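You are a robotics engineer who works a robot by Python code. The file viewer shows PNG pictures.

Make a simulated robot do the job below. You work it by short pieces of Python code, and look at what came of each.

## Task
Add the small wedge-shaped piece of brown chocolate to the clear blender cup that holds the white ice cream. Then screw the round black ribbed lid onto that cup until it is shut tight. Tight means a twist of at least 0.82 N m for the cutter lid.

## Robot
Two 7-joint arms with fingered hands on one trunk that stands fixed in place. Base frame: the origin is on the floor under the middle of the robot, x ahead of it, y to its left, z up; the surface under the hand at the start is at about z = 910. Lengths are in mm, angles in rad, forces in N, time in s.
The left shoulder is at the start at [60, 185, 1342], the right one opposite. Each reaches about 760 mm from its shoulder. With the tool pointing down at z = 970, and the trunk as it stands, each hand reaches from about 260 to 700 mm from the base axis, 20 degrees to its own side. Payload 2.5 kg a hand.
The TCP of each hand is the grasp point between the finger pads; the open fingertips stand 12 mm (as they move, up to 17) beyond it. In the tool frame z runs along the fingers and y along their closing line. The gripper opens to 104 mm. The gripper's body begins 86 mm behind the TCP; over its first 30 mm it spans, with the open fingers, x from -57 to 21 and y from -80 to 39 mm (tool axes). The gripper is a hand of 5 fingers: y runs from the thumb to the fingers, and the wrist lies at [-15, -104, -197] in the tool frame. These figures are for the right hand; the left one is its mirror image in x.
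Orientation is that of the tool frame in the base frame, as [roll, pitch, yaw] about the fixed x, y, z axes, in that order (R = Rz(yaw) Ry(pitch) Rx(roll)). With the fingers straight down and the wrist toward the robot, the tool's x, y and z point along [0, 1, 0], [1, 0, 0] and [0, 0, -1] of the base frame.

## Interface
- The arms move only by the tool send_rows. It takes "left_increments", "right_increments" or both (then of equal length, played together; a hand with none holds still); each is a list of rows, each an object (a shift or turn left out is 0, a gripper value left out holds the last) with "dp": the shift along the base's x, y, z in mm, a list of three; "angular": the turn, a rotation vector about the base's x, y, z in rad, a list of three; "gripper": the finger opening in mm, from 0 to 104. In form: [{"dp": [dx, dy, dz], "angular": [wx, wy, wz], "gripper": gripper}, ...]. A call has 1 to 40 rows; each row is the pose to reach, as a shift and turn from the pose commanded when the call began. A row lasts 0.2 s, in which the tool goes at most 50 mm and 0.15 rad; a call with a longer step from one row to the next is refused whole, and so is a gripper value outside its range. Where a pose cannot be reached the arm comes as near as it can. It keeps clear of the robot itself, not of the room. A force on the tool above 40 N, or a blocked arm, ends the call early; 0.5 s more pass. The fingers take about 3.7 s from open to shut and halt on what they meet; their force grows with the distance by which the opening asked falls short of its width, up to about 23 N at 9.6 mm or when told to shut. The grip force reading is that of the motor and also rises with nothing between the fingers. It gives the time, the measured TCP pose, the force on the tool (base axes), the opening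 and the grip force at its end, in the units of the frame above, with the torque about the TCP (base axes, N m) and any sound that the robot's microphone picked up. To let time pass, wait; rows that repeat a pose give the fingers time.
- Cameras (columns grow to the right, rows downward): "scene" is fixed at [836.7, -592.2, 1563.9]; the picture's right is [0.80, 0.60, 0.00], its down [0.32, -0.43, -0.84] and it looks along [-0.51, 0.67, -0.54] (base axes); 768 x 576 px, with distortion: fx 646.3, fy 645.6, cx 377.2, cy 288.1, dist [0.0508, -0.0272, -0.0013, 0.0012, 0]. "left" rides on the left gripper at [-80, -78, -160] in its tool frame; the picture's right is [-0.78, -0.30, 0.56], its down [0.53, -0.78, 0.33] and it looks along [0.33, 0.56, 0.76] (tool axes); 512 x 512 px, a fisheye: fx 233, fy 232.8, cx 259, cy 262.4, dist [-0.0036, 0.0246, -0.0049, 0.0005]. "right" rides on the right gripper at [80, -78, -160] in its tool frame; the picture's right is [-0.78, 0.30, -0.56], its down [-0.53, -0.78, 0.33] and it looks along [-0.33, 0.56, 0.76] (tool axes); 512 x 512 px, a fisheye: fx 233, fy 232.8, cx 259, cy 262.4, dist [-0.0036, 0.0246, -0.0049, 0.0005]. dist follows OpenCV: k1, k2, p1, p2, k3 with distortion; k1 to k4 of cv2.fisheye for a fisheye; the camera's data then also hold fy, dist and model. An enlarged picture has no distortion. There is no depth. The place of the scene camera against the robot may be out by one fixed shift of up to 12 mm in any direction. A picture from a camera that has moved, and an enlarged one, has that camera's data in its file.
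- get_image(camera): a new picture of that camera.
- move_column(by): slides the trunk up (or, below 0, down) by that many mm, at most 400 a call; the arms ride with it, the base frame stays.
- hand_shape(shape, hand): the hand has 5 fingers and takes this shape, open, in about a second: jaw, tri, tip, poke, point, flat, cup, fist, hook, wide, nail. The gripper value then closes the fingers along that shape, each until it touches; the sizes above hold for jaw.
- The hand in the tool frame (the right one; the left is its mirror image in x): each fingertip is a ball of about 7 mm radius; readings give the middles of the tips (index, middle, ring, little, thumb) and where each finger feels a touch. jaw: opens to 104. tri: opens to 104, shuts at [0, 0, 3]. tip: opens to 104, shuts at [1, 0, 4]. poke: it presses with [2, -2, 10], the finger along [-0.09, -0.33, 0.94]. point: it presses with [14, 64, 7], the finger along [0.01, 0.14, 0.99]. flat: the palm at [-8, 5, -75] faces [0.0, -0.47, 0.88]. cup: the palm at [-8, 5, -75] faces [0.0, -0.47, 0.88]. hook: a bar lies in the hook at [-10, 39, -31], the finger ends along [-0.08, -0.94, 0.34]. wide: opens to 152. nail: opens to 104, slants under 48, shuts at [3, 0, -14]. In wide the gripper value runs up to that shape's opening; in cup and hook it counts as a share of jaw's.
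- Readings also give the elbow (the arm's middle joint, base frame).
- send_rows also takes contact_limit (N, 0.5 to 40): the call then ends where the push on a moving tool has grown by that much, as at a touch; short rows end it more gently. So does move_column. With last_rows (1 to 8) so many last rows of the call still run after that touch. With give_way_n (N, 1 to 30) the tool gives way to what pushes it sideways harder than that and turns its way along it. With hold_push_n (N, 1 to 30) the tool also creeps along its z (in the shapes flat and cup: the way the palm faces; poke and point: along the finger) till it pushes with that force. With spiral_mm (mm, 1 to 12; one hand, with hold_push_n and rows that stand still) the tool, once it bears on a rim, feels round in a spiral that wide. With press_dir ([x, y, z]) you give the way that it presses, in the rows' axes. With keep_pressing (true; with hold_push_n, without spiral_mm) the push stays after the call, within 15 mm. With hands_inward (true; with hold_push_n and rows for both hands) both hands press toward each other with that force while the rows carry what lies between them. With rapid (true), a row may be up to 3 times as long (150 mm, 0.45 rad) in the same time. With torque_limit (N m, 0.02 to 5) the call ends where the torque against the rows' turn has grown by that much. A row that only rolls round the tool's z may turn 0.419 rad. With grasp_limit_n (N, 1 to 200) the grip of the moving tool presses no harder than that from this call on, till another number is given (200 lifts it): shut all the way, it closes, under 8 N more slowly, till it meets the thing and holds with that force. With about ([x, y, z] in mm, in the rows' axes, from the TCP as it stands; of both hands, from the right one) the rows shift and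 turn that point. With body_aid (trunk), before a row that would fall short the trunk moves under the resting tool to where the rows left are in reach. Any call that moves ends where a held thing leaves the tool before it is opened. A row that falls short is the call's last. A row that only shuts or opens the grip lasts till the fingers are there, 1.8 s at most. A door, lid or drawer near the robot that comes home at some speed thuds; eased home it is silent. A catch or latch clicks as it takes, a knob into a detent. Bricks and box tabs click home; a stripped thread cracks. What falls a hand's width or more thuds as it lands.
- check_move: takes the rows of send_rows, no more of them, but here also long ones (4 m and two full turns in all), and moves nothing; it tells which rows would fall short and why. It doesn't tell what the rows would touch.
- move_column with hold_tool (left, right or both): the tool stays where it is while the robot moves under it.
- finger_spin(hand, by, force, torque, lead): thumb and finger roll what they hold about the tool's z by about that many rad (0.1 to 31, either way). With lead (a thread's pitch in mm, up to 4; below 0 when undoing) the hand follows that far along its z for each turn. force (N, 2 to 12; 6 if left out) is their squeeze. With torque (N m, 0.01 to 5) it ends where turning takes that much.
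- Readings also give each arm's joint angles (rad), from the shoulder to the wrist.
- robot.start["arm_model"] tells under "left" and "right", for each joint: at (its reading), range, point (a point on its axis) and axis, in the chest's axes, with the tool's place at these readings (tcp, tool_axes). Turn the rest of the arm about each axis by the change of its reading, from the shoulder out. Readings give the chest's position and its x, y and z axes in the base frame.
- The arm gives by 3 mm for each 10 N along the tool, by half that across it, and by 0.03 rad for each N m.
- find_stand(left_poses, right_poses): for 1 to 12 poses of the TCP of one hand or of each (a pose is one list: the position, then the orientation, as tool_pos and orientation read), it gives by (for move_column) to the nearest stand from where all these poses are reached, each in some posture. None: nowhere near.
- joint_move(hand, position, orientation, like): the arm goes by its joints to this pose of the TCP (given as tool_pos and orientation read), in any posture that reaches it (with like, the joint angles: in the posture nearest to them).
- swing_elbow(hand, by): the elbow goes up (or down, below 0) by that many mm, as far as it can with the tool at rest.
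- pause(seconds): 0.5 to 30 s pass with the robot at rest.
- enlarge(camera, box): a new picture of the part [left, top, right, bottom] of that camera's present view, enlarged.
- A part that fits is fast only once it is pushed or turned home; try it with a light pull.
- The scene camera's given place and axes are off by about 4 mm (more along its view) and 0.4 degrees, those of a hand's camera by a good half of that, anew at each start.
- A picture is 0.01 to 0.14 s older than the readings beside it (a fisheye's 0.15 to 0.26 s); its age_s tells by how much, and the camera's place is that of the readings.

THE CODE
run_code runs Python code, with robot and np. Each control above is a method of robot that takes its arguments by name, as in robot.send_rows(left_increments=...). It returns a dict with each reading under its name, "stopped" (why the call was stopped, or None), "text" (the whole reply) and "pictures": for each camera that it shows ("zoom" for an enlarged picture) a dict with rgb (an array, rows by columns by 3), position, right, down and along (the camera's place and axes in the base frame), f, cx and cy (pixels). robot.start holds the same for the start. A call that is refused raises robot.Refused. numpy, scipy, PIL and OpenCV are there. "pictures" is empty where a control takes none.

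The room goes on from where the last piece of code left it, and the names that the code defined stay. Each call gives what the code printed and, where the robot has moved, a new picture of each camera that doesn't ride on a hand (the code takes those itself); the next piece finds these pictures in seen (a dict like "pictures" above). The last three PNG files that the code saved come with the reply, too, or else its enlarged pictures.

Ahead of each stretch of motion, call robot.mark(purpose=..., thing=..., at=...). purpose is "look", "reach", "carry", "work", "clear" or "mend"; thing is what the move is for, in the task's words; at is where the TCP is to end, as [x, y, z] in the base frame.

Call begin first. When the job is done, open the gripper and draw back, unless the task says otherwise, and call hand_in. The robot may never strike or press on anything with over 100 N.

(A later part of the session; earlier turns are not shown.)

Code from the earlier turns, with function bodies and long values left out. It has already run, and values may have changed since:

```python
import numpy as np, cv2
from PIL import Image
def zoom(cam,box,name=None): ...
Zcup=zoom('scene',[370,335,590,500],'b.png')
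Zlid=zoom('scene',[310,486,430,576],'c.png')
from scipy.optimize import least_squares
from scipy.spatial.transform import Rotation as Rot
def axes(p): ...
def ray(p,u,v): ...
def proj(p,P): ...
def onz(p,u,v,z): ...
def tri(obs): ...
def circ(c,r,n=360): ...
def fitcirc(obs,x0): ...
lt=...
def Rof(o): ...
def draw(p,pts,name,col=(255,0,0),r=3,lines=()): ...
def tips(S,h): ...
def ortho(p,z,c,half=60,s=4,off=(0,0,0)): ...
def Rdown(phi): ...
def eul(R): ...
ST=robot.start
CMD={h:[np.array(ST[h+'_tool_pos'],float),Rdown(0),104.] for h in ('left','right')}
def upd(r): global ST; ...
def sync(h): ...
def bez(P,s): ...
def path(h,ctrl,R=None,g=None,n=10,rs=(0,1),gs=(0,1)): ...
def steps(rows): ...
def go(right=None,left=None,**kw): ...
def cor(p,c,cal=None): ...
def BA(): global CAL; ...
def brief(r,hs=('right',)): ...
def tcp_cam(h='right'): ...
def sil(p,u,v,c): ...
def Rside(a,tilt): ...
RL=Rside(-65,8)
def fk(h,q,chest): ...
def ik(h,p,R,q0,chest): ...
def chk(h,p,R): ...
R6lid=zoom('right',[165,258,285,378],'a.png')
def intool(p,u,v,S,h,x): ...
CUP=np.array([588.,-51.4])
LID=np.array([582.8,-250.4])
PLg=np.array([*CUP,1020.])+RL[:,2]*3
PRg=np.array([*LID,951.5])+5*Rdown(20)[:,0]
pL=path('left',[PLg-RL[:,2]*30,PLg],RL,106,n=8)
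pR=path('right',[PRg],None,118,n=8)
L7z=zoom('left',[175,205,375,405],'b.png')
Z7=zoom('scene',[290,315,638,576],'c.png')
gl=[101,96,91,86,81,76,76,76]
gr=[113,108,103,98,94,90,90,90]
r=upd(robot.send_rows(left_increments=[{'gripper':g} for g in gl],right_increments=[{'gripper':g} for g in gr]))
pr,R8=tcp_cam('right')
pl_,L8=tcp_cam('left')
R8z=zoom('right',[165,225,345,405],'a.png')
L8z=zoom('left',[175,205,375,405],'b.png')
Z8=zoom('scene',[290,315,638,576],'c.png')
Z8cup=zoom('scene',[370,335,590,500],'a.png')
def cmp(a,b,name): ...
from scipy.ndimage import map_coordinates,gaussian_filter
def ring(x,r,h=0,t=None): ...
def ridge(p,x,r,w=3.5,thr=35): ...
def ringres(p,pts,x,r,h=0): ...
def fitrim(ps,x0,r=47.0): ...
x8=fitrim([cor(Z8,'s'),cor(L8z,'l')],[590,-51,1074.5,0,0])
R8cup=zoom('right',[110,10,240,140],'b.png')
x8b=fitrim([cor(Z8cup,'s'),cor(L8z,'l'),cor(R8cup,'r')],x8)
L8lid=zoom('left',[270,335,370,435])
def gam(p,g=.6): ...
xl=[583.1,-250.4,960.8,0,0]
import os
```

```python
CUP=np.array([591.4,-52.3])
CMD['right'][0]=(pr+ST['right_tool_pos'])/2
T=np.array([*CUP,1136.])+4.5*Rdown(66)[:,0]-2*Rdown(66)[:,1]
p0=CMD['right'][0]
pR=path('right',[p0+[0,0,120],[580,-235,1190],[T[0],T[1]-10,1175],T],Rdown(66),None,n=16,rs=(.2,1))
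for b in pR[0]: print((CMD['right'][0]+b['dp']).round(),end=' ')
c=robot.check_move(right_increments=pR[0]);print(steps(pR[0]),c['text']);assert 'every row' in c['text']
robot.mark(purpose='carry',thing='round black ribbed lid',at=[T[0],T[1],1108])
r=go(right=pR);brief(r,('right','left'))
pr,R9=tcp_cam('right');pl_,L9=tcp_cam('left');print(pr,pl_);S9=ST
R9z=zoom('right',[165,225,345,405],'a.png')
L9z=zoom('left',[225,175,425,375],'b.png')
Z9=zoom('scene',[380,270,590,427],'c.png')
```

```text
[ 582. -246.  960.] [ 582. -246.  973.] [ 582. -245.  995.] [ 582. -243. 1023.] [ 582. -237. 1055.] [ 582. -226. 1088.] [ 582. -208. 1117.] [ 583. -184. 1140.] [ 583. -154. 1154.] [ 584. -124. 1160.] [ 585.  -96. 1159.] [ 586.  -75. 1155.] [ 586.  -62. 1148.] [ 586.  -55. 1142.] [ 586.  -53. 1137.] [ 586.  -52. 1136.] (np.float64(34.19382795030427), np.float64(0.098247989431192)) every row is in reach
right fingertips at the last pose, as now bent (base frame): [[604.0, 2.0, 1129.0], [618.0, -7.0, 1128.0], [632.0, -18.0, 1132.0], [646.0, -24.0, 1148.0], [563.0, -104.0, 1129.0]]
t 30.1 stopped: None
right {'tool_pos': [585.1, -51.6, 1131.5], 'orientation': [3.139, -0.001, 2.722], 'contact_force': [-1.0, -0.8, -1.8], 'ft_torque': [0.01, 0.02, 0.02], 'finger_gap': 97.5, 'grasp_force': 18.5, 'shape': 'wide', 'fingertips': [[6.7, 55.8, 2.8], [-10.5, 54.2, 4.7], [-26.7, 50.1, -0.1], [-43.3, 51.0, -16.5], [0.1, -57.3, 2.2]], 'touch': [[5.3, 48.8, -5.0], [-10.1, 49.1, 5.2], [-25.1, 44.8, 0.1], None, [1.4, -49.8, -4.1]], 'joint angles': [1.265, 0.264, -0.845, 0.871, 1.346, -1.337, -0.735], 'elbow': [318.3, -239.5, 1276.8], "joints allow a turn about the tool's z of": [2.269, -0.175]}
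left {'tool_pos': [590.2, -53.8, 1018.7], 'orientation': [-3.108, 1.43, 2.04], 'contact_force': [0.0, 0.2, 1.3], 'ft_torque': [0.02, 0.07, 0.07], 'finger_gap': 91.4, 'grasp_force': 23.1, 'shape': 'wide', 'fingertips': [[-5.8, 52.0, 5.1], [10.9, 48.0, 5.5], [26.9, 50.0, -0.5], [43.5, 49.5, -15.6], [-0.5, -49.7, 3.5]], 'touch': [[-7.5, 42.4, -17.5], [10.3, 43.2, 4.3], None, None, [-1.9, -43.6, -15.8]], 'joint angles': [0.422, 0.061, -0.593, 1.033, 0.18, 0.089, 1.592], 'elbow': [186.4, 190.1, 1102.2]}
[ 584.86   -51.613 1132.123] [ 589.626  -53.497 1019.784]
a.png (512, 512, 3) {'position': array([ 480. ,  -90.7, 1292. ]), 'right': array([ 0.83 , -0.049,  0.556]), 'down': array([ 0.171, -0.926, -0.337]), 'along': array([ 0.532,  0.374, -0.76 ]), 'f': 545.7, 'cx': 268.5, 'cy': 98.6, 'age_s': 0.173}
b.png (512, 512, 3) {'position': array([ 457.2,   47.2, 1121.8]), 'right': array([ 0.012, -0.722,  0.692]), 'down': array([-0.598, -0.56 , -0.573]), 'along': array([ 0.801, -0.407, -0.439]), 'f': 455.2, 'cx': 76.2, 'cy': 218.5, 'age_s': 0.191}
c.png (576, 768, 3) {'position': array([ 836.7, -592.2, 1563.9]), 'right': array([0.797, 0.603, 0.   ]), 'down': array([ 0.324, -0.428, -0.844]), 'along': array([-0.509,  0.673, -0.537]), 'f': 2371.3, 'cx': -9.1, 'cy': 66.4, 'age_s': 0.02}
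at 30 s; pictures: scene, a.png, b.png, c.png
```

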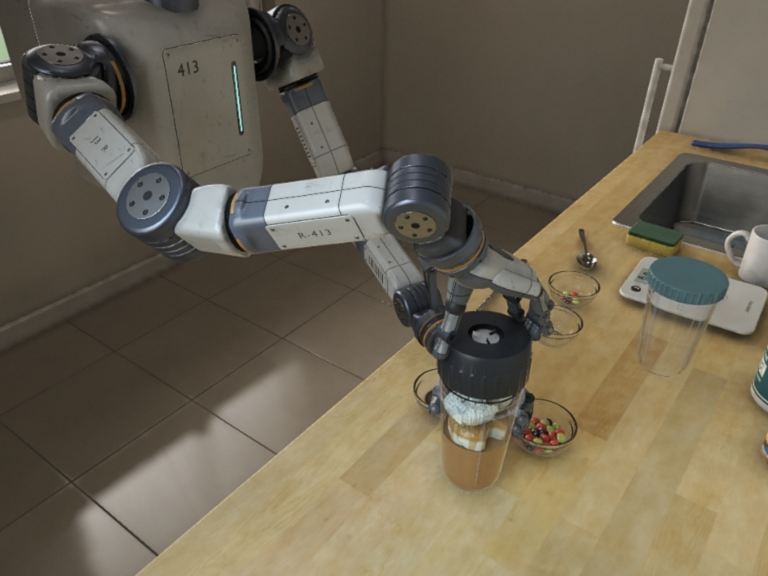

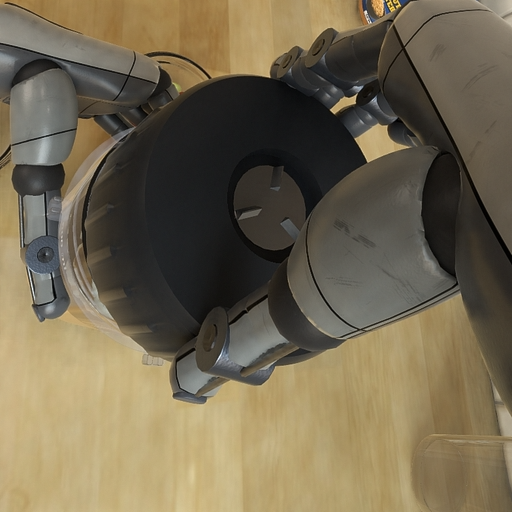

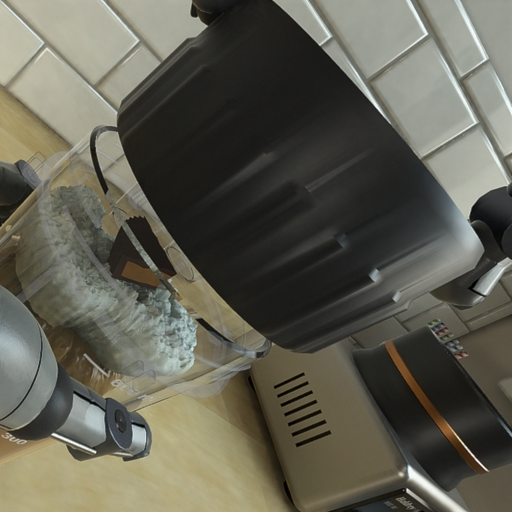

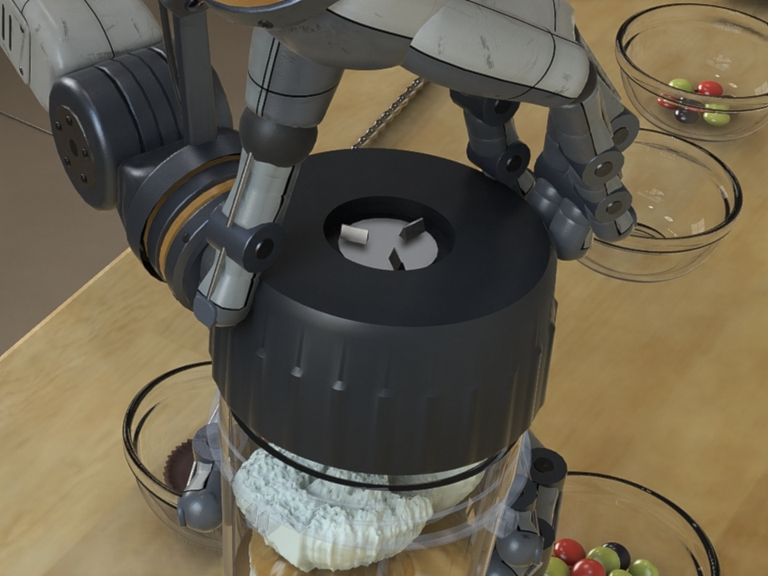

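```python
def snap(p,pts,x,r,h,w=4):
    g=gaussian_filter(p['rgb'].astype(float).mean(2),0.9)
    q=proj(p,ring(x,r,h,np.linspace(0,2*np.pi,720,endpoint=False)));T=np.roll(q,-1,0)-np.roll(q,1,0);T/=np.linalg.norm(T,axis=1)[:,None];out=[]
    s=np.arange(-w,w+.01,.25)
    for a in np.array(pts,float):
        i=np.linalg.norm(q-a,axis=1).argmin();t=T[i];nn=np.array([t[1],-t[0]])
        v=np.mean([map_coordinates(g,(a+k*t+s[:,None]*nn).T[::-1],order=3) for k in (-2,0,2)],0)
        out.append(a+s[np.abs(np.gradient(v)).argmax()]*nn)
    return out
def fitlid(obs,x0,free=False):
    def f(x,obs):
        d=dict(b=(x[5],0),t=(48.0,x[6]),h=(x[7],x[6]))
        return np.concatenate([ringres(p,pts,x,*d[k]) for p,k,pts in obs]+[(x[5:]-[51.3,51.5,17.2])*(0.3 if free else 3)])
    x=np.array(list(x0)+[51.3,51.5,17.2],float);xs=[1,1,1,.02,.02,1,1,1]
    x=least_squares(f,x,args=(obs,),x_scale=xs).x
    d=dict(b=(x[5],0),t=(48.0,x[6]),h=(x[7],x[6]))
    obs=[(p,k,snap(p,pts,x,*d[k])) for p,k,pts in obs]
    s=least_squares(f,x,args=(obs,),x_scale=xs,loss='soft_l1',f_scale=.4);x=s.x
    print('lid bottom',x[:3],'tilt deg',np.degrees(x[3:5]),x[5:],'res',np.median(abs(s.fun)),abs(s.fun).max());return x
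a,b,c=cor(L9z,'l'),cor(Z9,'s'),cor(R9z,'r')
obs=[(a,'b',[(119,135),(140,185),(180,243),(230,305),(275,344)]),(b,'b',[(250,433),(300,461),(380,476),(460,466),(510,443)]),
 (b,'t',[(380,148),(310,156),(450,160),(400,326),(480,315),(310,309),(540,278)]),(b,'h',[(390,196),(323,230),(454,238),(390,271)]),
 (c,'t',[(146,200),(200,87),(240,75),(170,290)]),(c,'b',[(85,230),(100,295),(115,322)]),(c,'h',[(228,200),(265,150),(270,261)])]
xl=fitlid(obs,[591,-52,1086,0,0],True);xl2=fitlid(obs[:4],[591,-52,1086,0,0]);xl3=fitlid(obs[1:4],xl2[:5])
x9=fitrim([b,a],x8)
for uv in [(125,100),(187,39),(205,31),(315,351),(408,303),(425,294),(470,269)]: print(sil(a,*uv,x8[:2]))
draw(gam(a),[],'a.png',lines=[ring(xl,xl[5]),ring(xl,48,xl[6]),ring(x8,47)])
draw(gam(b),[],'b.png',lines=[ring(xl,xl[5]),ring(xl,48,xl[6]),ring(x8,47)])
draw(gam(c),[],'c.png',lines=[ring(xl,xl[5]),ring(xl,48,xl[6]),ring(x8,47)])
```

```text
lid bottom [ 593.574  -53.649 1088.075] tilt deg [-0.655 -2.608] [54.25  48.998 19.977] res 0.3902930480303789 2.845678908722997
lid bottom [ 594.028  -56.326 1086.605] tilt deg [-1.533 -2.204] [51.519 51.666 18.737] res 0.23288914703033453 4.609634592666719
lid bottom [ 598.208  -65.053 1093.799] tilt deg [-1.864 -2.939] [51.293 51.485 18.53 ] res 0.2847099906833943 3.989265945000117
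rim [ 590.663  -50.287 1074.411] [1.168 1.369] [36, 26] 0.14110483825026954
(np.float64(1089.2), np.float64(50.0))
(np.float64(1115.7), np.float64(50.7))
(np.float64(1121.0), np.float64(48.8))
(np.float64(1089.3), np.float64(52.5))
(np.float64(1116.9), np.float64(51.8))
(np.float64(1121.5), np.float64(51.7))
(np.float64(1133.1), np.float64(51.1))
at 30 s; pictures: a.png, b.png, c.png
```

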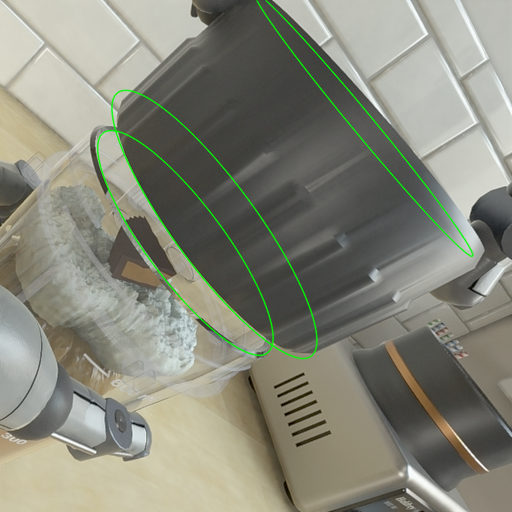

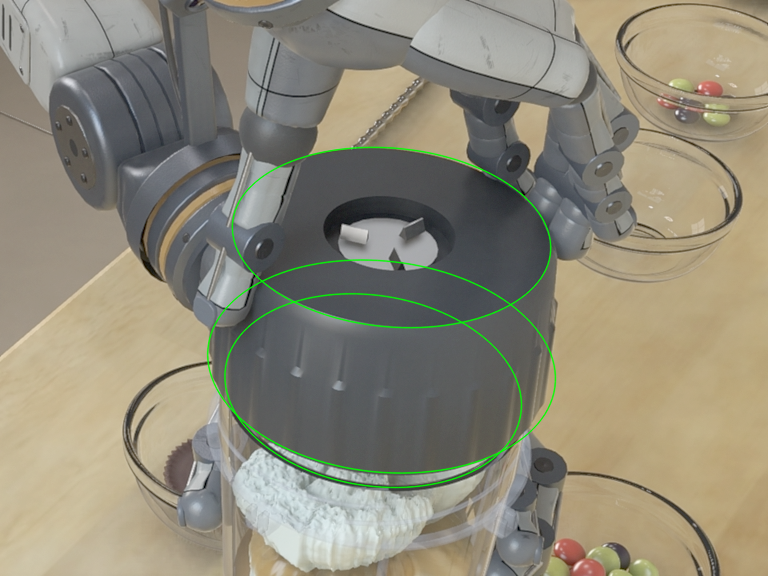

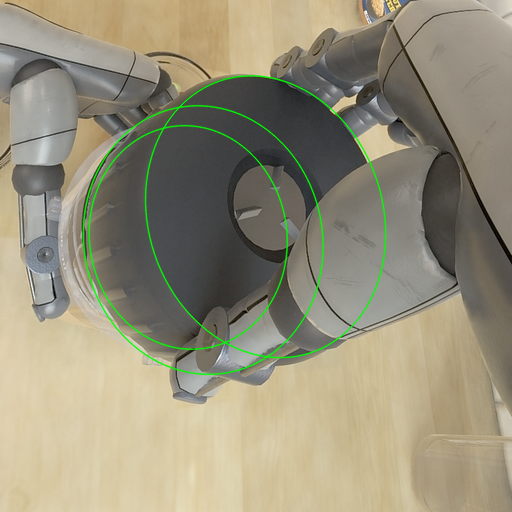

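```python
# lid sizes from the views on the counter
for nm,p,z,pts in (('hole',R6lid,960.8,[(253,215),(390,222),(316,141),(328,298)]),('hole',Zlid,960.8,[(277,416),(517,422),(397,314),(397,526)]),('top',Zlid,960.8,lt[0][1]),('disc',Zlid,956.2,[(307,437),(488,437),(397,357),(397,517)])):
    q=np.array([onz(cor(p,'s' if p is Zlid else 'r'),u,v,z) for u,v in pts]);print(nm,np.hypot(*(q[:,:2]-[583,-250.4]).T))
for p,cn,pts in ((Zlid,'s',[(97,400),(92,440),(88,465),(84,535),(697,400),(702,440),(706,470),(710,535)]),):
    print([sil(cor(p,cn),*uv,[583,-250.4]) for uv in pts])
La=zoom('left',[245,180,335,270]);Lb=zoom('left',[315,255,425,365])
Image.fromarray(np.hstack([gam(La)['rgb'],gam(Lb)['rgb']])).save('a.png')
Z9b=zoom('scene',[418,305,558,410]);Image.fromarray(gam(Z9b)['rgb']).save('b.png')
R9b=zoom('right',[178,243,298,363]);Image.fromarray(gam(R9b)['rgb']).resize((1024,1024),Image.LANCZOS).save('c.png')
```

```text
hole [20.136 19.659 20.104 19.606]
hole [20.094 19.898 19.845 20.108]
top [47.845 48.302 48.003 47.762 47.959 48.233 48.706]
disc [15.127 15.141 14.736 15.402]
[(np.float64(972.9), np.float64(49.6)), (np.float64(962.7), np.float64(50.8)), (np.float64(956.3), np.float64(51.7)), (np.float64(937.5), np.float64(53.0)), (np.float64(973.8), np.float64(49.4)), (np.float64(963.6), np.float64(50.6)), (np.float64(955.9), np.float64(51.7)), (np.float64(938.6), np.float64(53.1))]
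None (512, 512, 3) {'position': array([ 457.2,   47.2, 1121.8]), 'right': array([ 0.012, -0.722,  0.692]), 'down': array([-0.598, -0.56 , -0.573]), 'along': array([ 0.801, -0.407, -0.439]), 'f': 1225.0, 'cx': 77.5, 'cy': 470.3, 'age_s': 0.191}
None (512, 512, 3) {'position': array([ 457.2,   47.2, 1121.8]), 'right': array([ 0.012, -0.722,  0.692]), 'down': array([-0.598, -0.56 , -0.573]), 'along': array([ 0.801, -0.407, -0.439]), 'f': 745.1, 'cx': -182.8, 'cy': 55.3, 'age_s': 0.191}
None (576, 768, 3) {'position': array([ 836.7, -592.2, 1563.9]), 'right': array([0.797, 0.603, 0.   ]), 'down': array([ 0.324, -0.428, -0.844]), 'along': array([-0.509,  0.673, -0.537]), 'f': 3546.8, 'cx': -221.6, 'cy': -92.9, 'age_s': 0.02}
None (512, 512, 3) {'position': array([ 480. ,  -90.7, 1292. ]), 'right': array([ 0.83 , -0.049,  0.556]), 'down': array([ 0.171, -0.926, -0.337]), 'along': array([ 0.532,  0.374, -0.76 ]), 'f': 899.9, 'cx': 349.1, 'cy': 78.1, 'age_s': 0.173}
at 30 s; pictures: a.png, b.png, c.png
```

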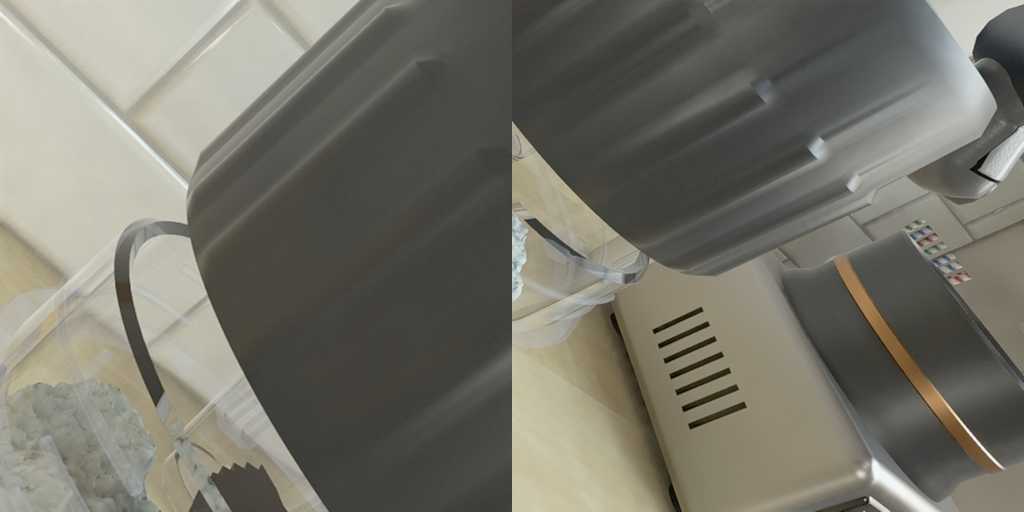

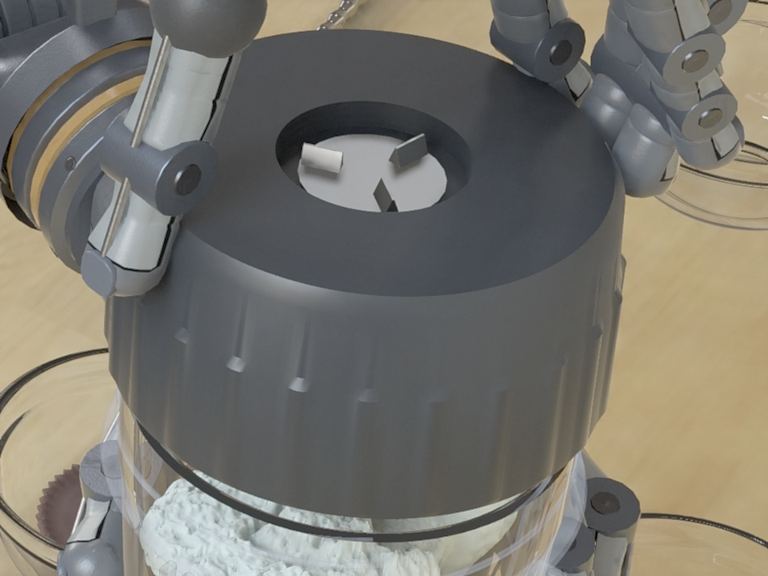

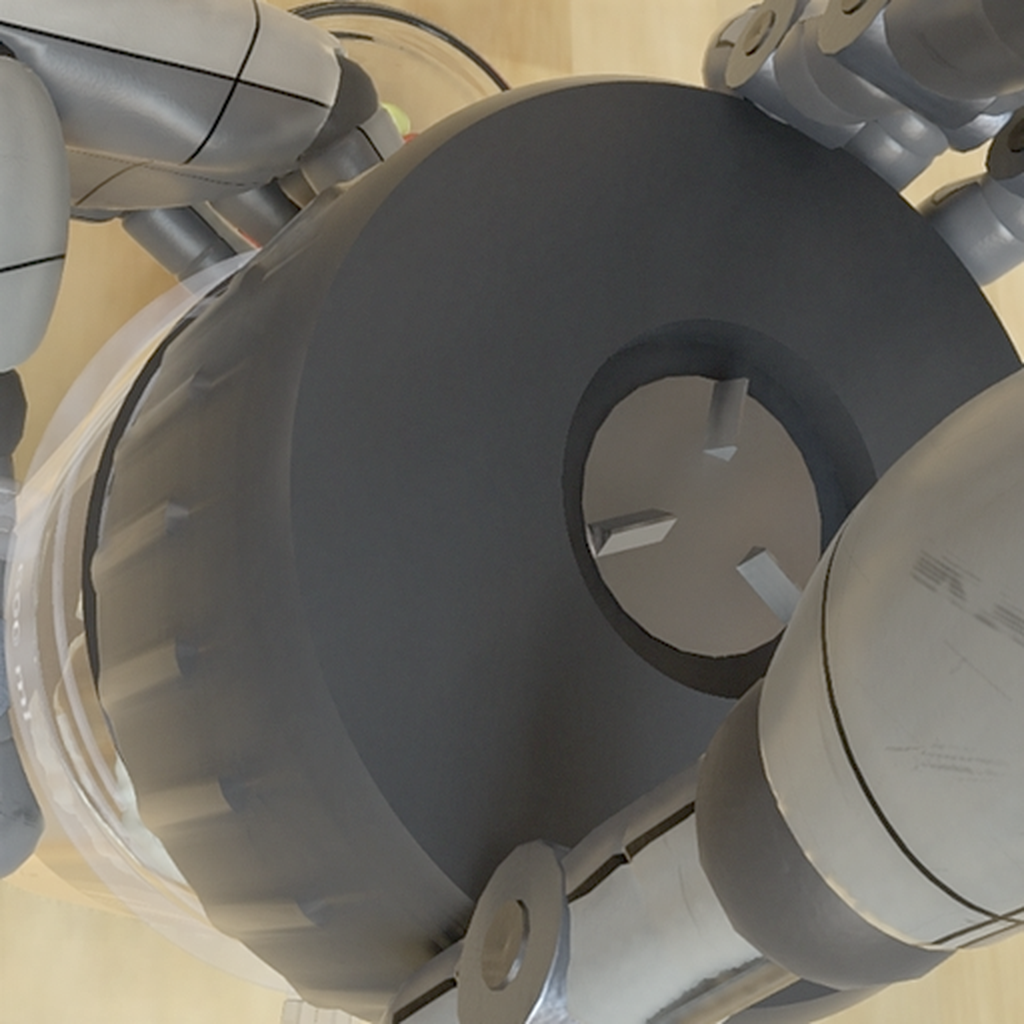

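```python
h2=lambda L:[((u-.5)/2,(v-.5)/2) for u,v in L]
OB=[('l',L9z,'b',snap(a,[(140,185),(160,217),(180,243),(205,277),(230,305),(255,329)],xl,xl[5],0)),
 ('l',La,'b',[(188,225),(208,298),(245,376),(300,470)]),('l',Lb,'b',[(55,184),(108,234),(152,264)]),
 ('l',La,'rim',[(122,275),(130,245),(165,228),(140,355)]),('l',Lb,'rim',[(50,245),(108,277),(131,265),(25,225)]),
 ('s',Z9b,'t',[(350,30),(270,36),(450,44),(400,295),(500,282),(300,280),(612,180),(580,243),(220,249)]),
 ('s',Z9b,'h',[(275,149),(472,165),(365,101),(385,212)]),('s',Z9b,'b',[(200,477),(270,504),(380,518),(470,510),(540,485)]),
 ('s',Z9b,'rim',[(150,445),(200,490),(280,524),(400,538),(480,522),(540,492)]),
 ('r',R9b,'t',h2([(291,480),(330,290),(440,150),(620,82),(880,178),(990,303),(330,690),(420,845)])),
 ('r',R9b,'h',h2([(562,480),(705,319),(740,698),(860,430),(610,630),(600,365)])),
 ('r',R9b,'rim',h2([(90,580),(105,465),(150,370),(93,650)]))]
def sh(p,d):
    q=dict(p);q['position']=p['position']+d;return q
SIL=[('l',La,(200,155),53.),('l',Lb,(208,275),53.),('l',Lb,(360,203),53.),('l',Lb,(375,186),51.3),('l',Lb,(465,141),50.3),('s',Z9b,(108,365),53),('s',Z9b,(606,410),53),('s',Z9b,(626,262),53),('s',Z9b,(623,220),51)]
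def jf(x):
    L=x[:5];C=x[5:10];off=dict(l=x[10:13],r=x[13:16],s=x[16:19]);rb,H=x[19:21];out=[]
    for cn,p,k,pts in OB:
        p=sh(cor(p,cn),off[cn])
        out.append((ringres(p,pts,C,47.) if k=='rim' else ringres(p,pts,L,*dict(b=(rb,0),t=(48,H),h=(19.9,H))[k]))/.3)
    R=Rot.from_rotvec([L[3],L[4],0]).as_matrix()
    for cn,p,uv,rr in SIL:
        o,d=ray(sh(cor(p,cn),off[cn]),*uv);nn=np.cross(d,R[:,2]);out.append([(abs((o-L[:3])@nn/np.linalg.norm(nn))-rr)/.4])
    out+=[x[10:16]/1.2,x[16:19]/.8,(C-x8b)/[1,1,.7,.008,.008],[(rb-52)/1.5,(H-51)/1.5]]
    return np.concatenate(out)
s=least_squares(jf,np.concatenate([xl[:5],x8b,np.zeros(9),[52,51]]),x_scale=[1,1,1,.02,.02]*2+[1]*11,loss='soft_l1');X=s.x
print('lid',X[:3],np.degrees(X[3:5]),'rim',X[5:8],np.degrees(X[8:10]),X[10:],np.sqrt(np.mean(s.fun**2)),abs(s.fun).max())
print(np.sqrt(np.diag(np.linalg.inv(s.jac.T@s.jac))))
```

```text
lid [ 593.923  -56.613 1086.707] [-2.029 -2.366] rim [ 590.845  -51.479 1074.557] [0.116 0.53 ] [-0.104 -0.718 -0.589  0.786 -1.708  1.9    0.118  0.345  0.549 52.018 52.359] 1.0024088727704406 4.783006492622075
[0.632 0.871 0.866 0.003 0.003 0.606 0.823 0.777 0.005 0.005 0.639 0.84  0.796 0.634 0.845 0.875 0.6   0.782 0.845 0.486 0.514]
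at 30 s; pictures: none, as the robot has not moved
```

```python
CMD['right'][0]=(pr+ST['right_tool_pos'])/2
dR=Rot.from_rotvec([X[8]-X[3],X[9]-X[4]-0.002,0]).as_matrix()
newb=np.array([X[5],X[6],X[7]+5.5])
T=newb+dR@(CMD['right'][0]-X[:3])
print(T)
r=go(right=path('right',[T],dR@CMD['right'][1],None,n=4));brief(r,('right','left'))
pr,R10=tcp_cam('right');pl_,L10=tcp_cam('left');print(pr,pl_);S10=ST
import io,contextlib
def qz(cam,box): return robot.enlarge(camera=cam,box=box)['pictures']['zoom']
L10z=qz('left',[225,175,425,375]);Z10=qz('scene',[418,305,558,410]);R10b=qz('right',[178,243,298,363])
xe=[*newb,X[8],X[9]]
def ov(xe,Lz,Zz,Rz):
    ln=[ring(xe,52),ring(xe,48,52.3),ring(X[5:10],47)]
    draw(gam(sh(cor(Lz,'l'),X[10:13])),[],'a.png',lines=ln);draw(gam(sh(cor(Zz,'s'),X[16:19])),[],'b.png',lines=ln);draw(gam(sh(cor(Rz,'r'),X[13:16])),[],'c.png',lines=ln)
ov(xe,L10z,Z10,R10b)
```

```text
[ 584.106  -48.171 1125.698]
t 31.2 stopped: None
right {'tool_pos': [584.3, -48.0, 1125.5], 'orientation': [3.127, -0.056, 2.721], 'contact_force': [1.3, 0.4, -2.4], 'ft_torque': [0.03, 0.05, 0.0], 'finger_gap': 97.5, 'grasp_force': 17.9, 'shape': 'wide', 'fingertips': [[6.7, 55.8, 2.8], [-10.5, 54.2, 4.7], [-27.0, 51.2, 0.1], [-43.3, 51.0, -16.5], [-0.7, -56.2, 2.2]], 'touch': [[4.7, 48.7, -4.3], [-9.8, 50.6, 5.4], [-25.2, 45.5, -0.2], None, [0.4, -50.0, -3.7]], 'joint angles': [1.272, 0.232, -0.827, 0.78, 1.377, -1.349, -0.775], 'elbow': [316.4, -234.3, 1278.2], "joints allow a turn about the tool's z of": [2.269, -0.175]}
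left {'tool_pos': [590.2, -53.9, 1018.7], 'orientation': [-3.108, 1.43, 2.04], 'contact_force': [-0.4, 0.7, 2.4], 'ft_torque': [-0.02, 0.01, 0.06], 'finger_gap': 91.5, 'grasp_force': 22.6, 'shape': 'wide', 'fingertips': [[-5.8, 52.0, 5.1], [10.9, 48.0, 5.5], [26.9, 50.0, -0.5], [43.5, 49.5, -15.6], [-0.5, -49.7, 3.5]], 'touch': [[-7.2, 41.8, -19.1], [11.7, 42.7, 5.0], None, None, [-2.2, -43.9, -16.6]], 'joint angles': [0.422, 0.061, -0.592, 1.033, 0.18, 0.089, 1.592], 'elbow': [186.4, 190.1, 1102.2]}
[ 583.795  -48.857 1125.727] [ 589.726  -53.597 1019.784]
at 31 s; pictures: scene, a.png, b.png, c.png
```

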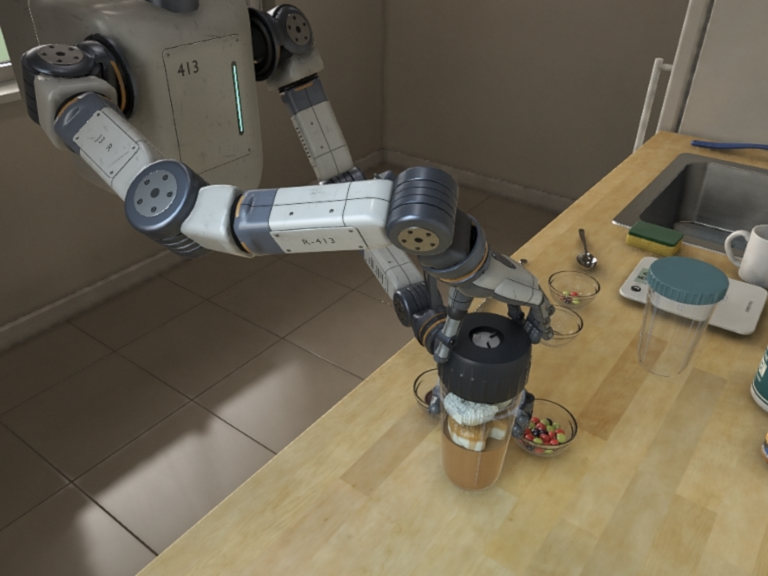

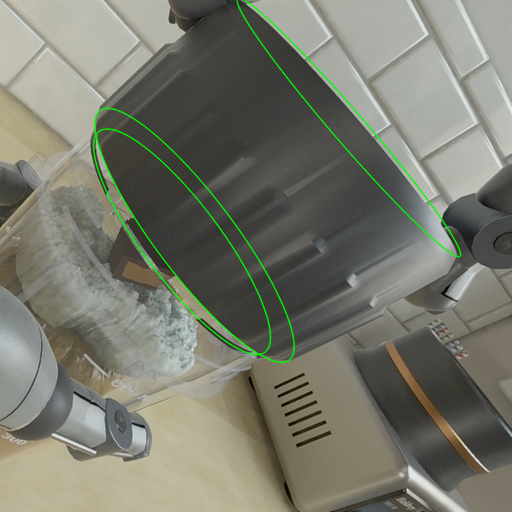

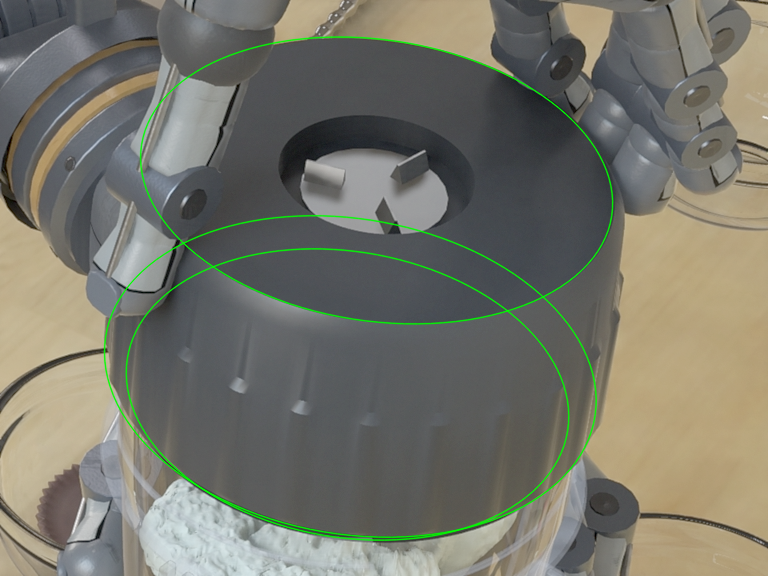

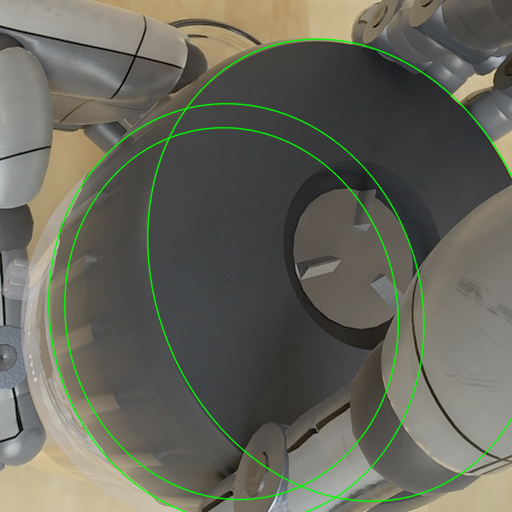

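```python
rows=[{'dp':[-0.2*min(1,i/2),0.4*min(1,i/2),-2.0*i]} for i in range(1,14)]
r=upd(robot.send_rows(right_increments=rows,contact_limit=4));brief(r,('right','left'))
pr,R11=tcp_cam('right');pl_,L11=tcp_cam('left');print(pr,pl_);S11=ST
L11z=qz('left',[225,175,425,375]);Z11=qz('scene',[418,315,558,420]);R11b=qz('right',[178,243,298,363])
xe=[*(newb+[0,0,ST['right_tool_pos'][2]-S10['right_tool_pos'][2]]),X[8],X[9]];print(xe)
ov(xe,L11z,Z11,R11b)
```

```text
t 33.8 stopped: stopped in row 10 (right hand): the force on the tool changed by as much as was asked; the commanded pose now lies on the row's line, as far along as the tool got
right {'tool_pos': [584.0, -48.7, 1110.8], 'orientation': [3.127, -0.054, 2.72], 'contact_force': [-0.2, 0.3, -1.3], 'ft_torque': [-0.08, 0.03, 0.04], 'finger_gap': 96.9, 'grasp_force': 20.8, 'shape': 'wide', 'fingertips': [[6.1, 54.0, 4.3], [-10.9, 53.3, 4.4], [-28.3, 49.8, 0.1], [-43.3, 51.0, -16.5], [0.0, -56.7, 1.8]], 'touch': [[4.6, 48.4, -4.9], [-9.6, 48.2, 4.8], [-24.9, 44.9, 1.1], None, [0.3, -50.3, -4.1]], 'joint angles': [1.248, 0.227, -0.829, 0.768, 1.368, -1.326, -0.798], 'elbow': [316.9, -231.2, 1269.7], "joints allow a turn about the tool's z of": [2.269, -0.175]}
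left {'tool_pos': [590.2, -54.1, 1018.6], 'orientation': [-3.134, 1.43, 2.013], 'contact_force': [0.8, 0.2, 1.0], 'ft_torque': [-0.06, 0.1, -0.08], 'finger_gap': 91.5, 'grasp_force': 23.1, 'shape': 'wide', 'fingertips': [[-5.8, 52.0, 5.1], [10.9, 48.0, 5.5], [26.9, 50.0, -0.5], [43.5, 49.5, -15.6], [0.0, -50.6, 3.5]], 'touch': [[-8.2, 42.1, -18.0], [10.7, 43.1, 4.5], None, None, [-1.9, -43.1, -16.2]], 'joint angles': [0.424, 0.063, -0.595, 1.033, 0.182, 0.089, 1.593], 'elbow': [184.2, 190.5, 1101.9]}
stopped in row 10 (right hand) : the force on the tool changed by as much as was asked; the commanded pose now lies on the row's line, as far along as the tool got
[ 582.937  -49.188 1111.169] [ 590.134  -53.5   1020.056]
[np.float64(590.845201942342), np.float64(-51.478732249826564), np.float64(1065.3573327086167), np.float64(0.0020164088405013533), np.float64(0.00925369734640111)]
at 34 s; pictures: scene, a.png, b.png, c.png
```

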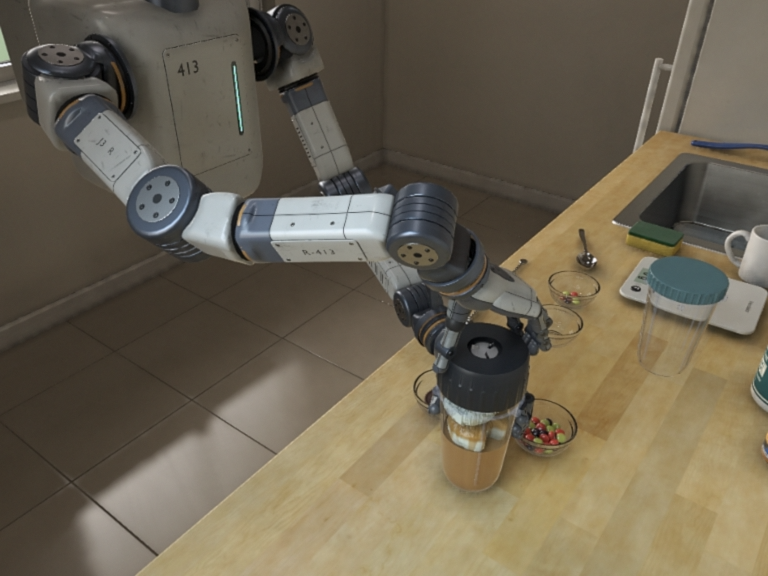

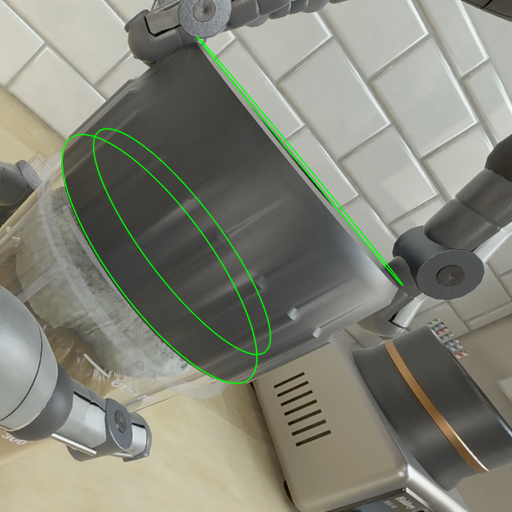

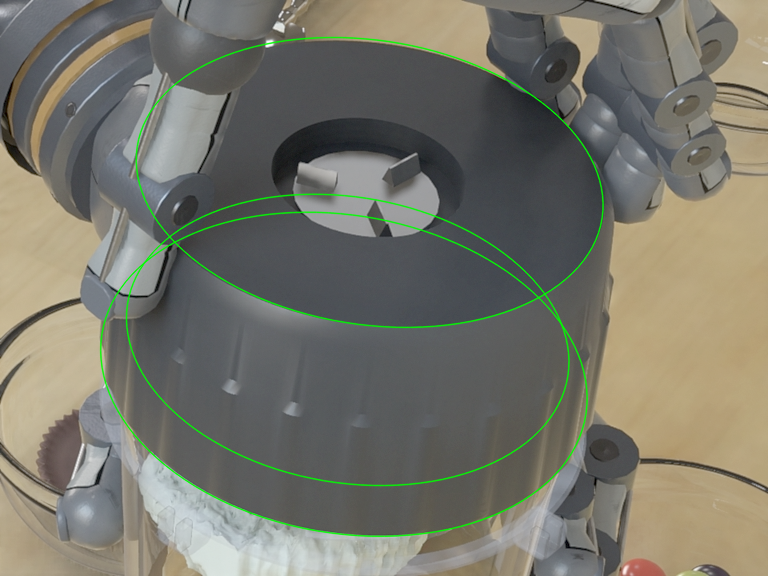

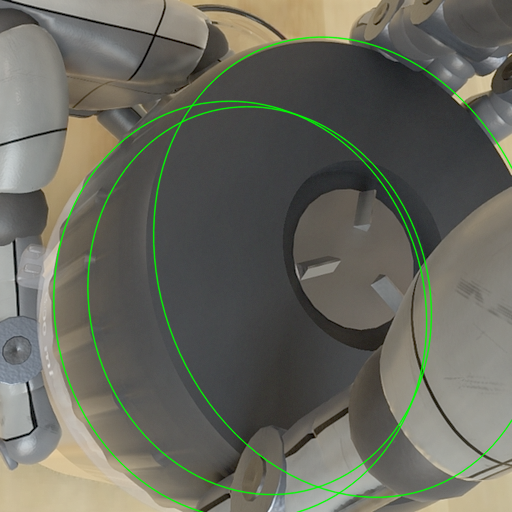

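```python
AX=np.array([0.007,-0.002,1.]);AX/=np.linalg.norm(AX)
def prof(total,step):
    n=int(np.ceil(abs(total)/step))+2
    v=np.ones(n);v[[0,-1]]=1/3;v[[1,-2]]=2/3
    return np.cumsum(v)/v.sum()*total
def look(tag=''):
    global pr,pl_,Lz,Zz,Rz
    pr,_=tcp_cam('right');pl_,_=tcp_cam('left');print('cam tcp',pr,pl_,'phi',np.degrees(ST['right_orientation'][2])-90)
    Lz=qz('left',[215,175,415,375]);Zz=qz('scene',[360,305,626,505]);Rz=qz('right',[165,225,345,405])
    Image.fromarray(np.hstack([gam(Lz,.75)['rgb'],gam(Rz,.75)['rgb']])).save('a.png');Image.fromarray(gam(Zz,.75)['rgb']).save('b.png')
    HIST[tag]=(ST,Lz,Zz,Rz)
HIST={};look('set')
robot.mark(purpose='work',thing='round black ribbed lid',at=[594,-48,1108])
rows=[{'angular':(AX*a).tolist()} for a in prof(-np.radians(116),0.13)]
r=upd(robot.send_rows(right_increments=rows,about=[5.9,-2.6,0],hold_push_n=5,press_dir=[0,0,-1],torque_limit=0.6));brief(r,('right','left'))
look('s1')
```

```text
cam tcp [ 582.937  -49.188 1111.169] [ 590.134  -53.5   1020.056] phi 65.84452027558393
t 37.9 stopped: None
right {'tool_pos': [594.6, -47.8, 1108.3], 'orientation': [3.127, -0.051, 0.701], 'contact_force': [-2.7, -1.9, 1.1], 'ft_torque': [-0.03, -0.07, 0.07], 'finger_gap': 101.4, 'grasp_force': 21.8, 'shape': 'wide', 'fingertips': [[5.8, 55.1, 3.4], [-11.2, 52.9, 4.8], [-28.0, 50.8, 0.6], [-43.3, 51.0, -16.5], [-0.4, -58.0, 1.9]], 'touch': [[4.3, 46.7, -3.2], [-10.8, 47.7, 3.7], [-25.3, 44.6, 0.7], None, [-0.9, -51.5, -3.1]], 'joint angles': [1.196, -0.063, -0.941, 0.927, 0.187, -1.761, 1.52], 'elbow': [312.9, -152.4, 1256.9], "joints allow a turn about the tool's z of": [0.349, -2.269]}
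left {'tool_pos': [590.4, -53.6, 1018.7], 'orientation': [-3.134, 1.43, 2.011], 'contact_force': [2.5, 1.0, 0.6], 'ft_torque': [-0.01, 0.06, -0.13], 'finger_gap': 91.2, 'grasp_force': 23.3, 'shape': 'wide', 'fingertips': [[-5.8, 52.0, 5.1], [10.9, 48.0, 5.5], [26.9, 50.0, -0.5], [43.5, 49.5, -15.6], [0.0, -50.6, 3.5]], 'touch': [[-7.7, 42.0, -19.4], [10.7, 43.5, 5.2], None, None, [-2.1, -43.3, -15.3]], 'joint angles': [0.428, 0.066, -0.6, 1.03, 0.185, 0.091, 1.599], 'elbow': [186.3, 193.5, 1102.4]}
cam tcp [ 595.241  -48.394 1106.884] [ 590.632  -53.865 1019.956] phi -49.835658561329296
at 38 s; pictures: scene, a.png, b.png
```

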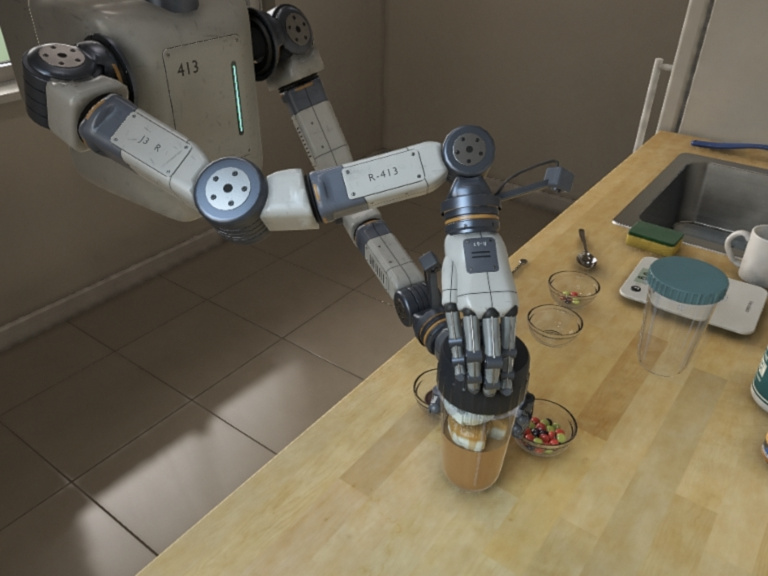

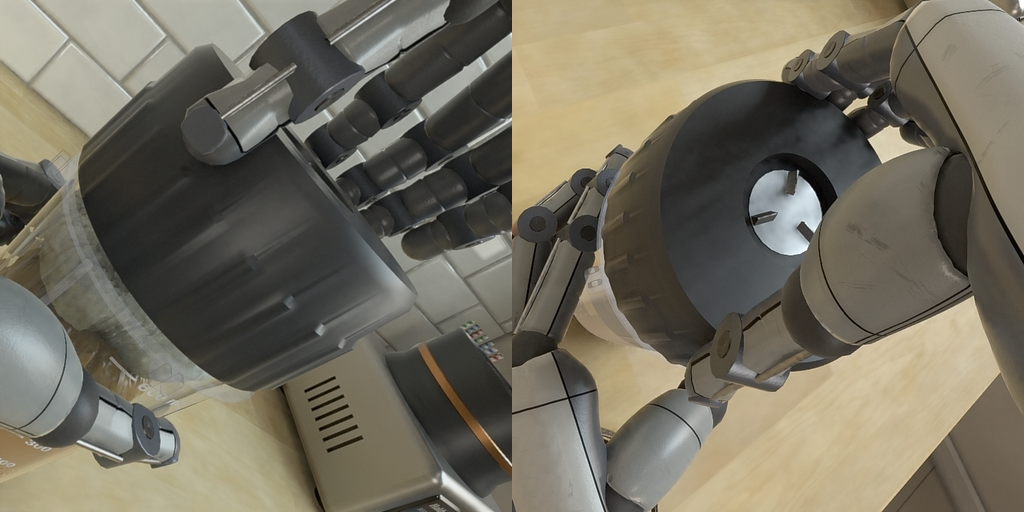

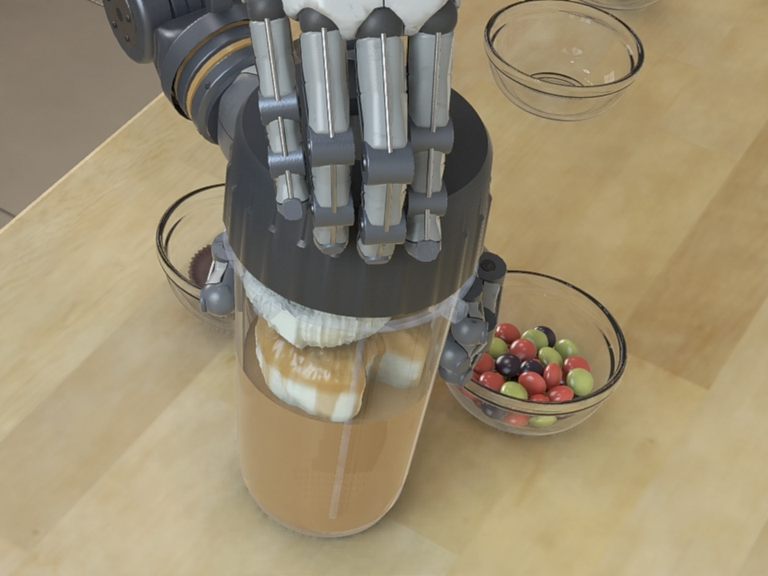

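```python
AXP=np.array([590.6,-51.8])
def windback(phi,ztcp,step=0.145):
    p0=(pr+ST['right_tool_pos'])/2;R0_=Rof(ST['right_orientation'])
    Rt=Rot.from_rotvec([0.002,0.006,0]).as_matrix()@Rdown(phi);pt=np.array([*AXP,ztcp])+5.5*Rt[:,0]+0.5*Rt[:,1]
    w=Rot.from_matrix(Rt@R0_.T).as_rotvec();tot=np.linalg.norm(w)
    c=np.array([*AXP,p0[2]]);e=pt-(c+Rot.from_rotvec(w).apply(p0-c))
    ss=prof(tot,step)/tot;rows=[{'gripper':116}]
    for i,s_ in enumerate(ss):
        p=c+Rot.from_rotvec(w*s_).apply(p0-c)+e*s_
        rows.append({'dp':(p-p0).tolist(),'angular':(w*s_).tolist(),'gripper':124 if i<len(ss)-2 else 118})
    return rows,pt
rows,pt=windback(70,1102.5)
c=robot.check_move(right_increments=rows);print(steps(rows),len(rows),pt,c['text']);assert 'every row' in c['text']
robot.mark(purpose='work',thing='round black ribbed lid',at=pt.tolist())
r=upd(robot.send_rows(right_increments=rows));brief(r,('right','left'))
look('w1')
Z12=qz('scene',[418,315,558,420])
xe=[*AXP,1061.8,X[8],X[9]];ov(xe,Lz,Z12,Rz)
```

```text
(np.float64(0.8622840831009537), np.float64(0.13948466188319092)) 18 [ 585.603  -49.449 1102.535] every row is in reach
right fingertips at the last pose, as now bent (base frame): [[600.0, 4.0, 1096.0], [615.0, -3.0, 1096.0], [630.0, -12.0, 1099.0], [644.0, -16.0, 1116.0], [566.0, -104.0, 1099.0]]
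t 43.0 stopped: None
right {'tool_pos': [586.6, -48.1, 1101.6], 'orientation': [3.141, -0.003, 2.789], 'contact_force': [-0.3, -1.2, -0.1], 'ft_torque': [-0.02, 0.01, 0.01], 'finger_gap': 118.6, 'grasp_force': 0.0, 'shape': 'wide', 'fingertips': [[6.1, 61.9, 0.6], [-11.2, 64.9, -0.3], [-27.7, 66.6, -4.1], [-42.8, 62.7, -24.3], [0.0, -61.2, -0.1]], 'touch': [None, None, None, None, [-0.1, -52.3, -5.8]], 'joint angles': [1.248, 0.216, -0.86, 0.747, 1.377, -1.307, -0.885], 'elbow': [314.8, -227.6, 1268.4], "joints allow a turn about the tool's z of": [2.269, -0.175]}
left {'tool_pos': [590.2, -53.9, 1018.7], 'orientation': [-3.131, 1.431, 2.017], 'contact_force': [0.6, 1.1, 0.6], 'ft_torque': [-0.02, 0.06, -0.01], 'finger_gap': 92.3, 'grasp_force': 23.0, 'shape': 'wide', 'fingertips': [[-5.8, 52.0, 5.1], [11.2, 46.5, 5.2], [26.9, 50.0, -0.5], [43.5, 49.5, -15.6], [0.0, -50.6, 3.5]], 'touch': [[-7.9, 40.7, -18.8], [10.9, 41.7, 4.2], None, None, [-2.6, -44.4, -16.0]], 'joint angles': [0.422, 0.061, -0.593, 1.033, 0.182, 0.089, 1.592], 'elbow': [185.7, 190.7, 1103.0]}
cam tcp [ 586.996  -48.37  1101.307] [ 590.042  -53.974 1019.072] phi 69.7979290619866
at 43 s; pictures: scene, a.png, b.png, c.png
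```

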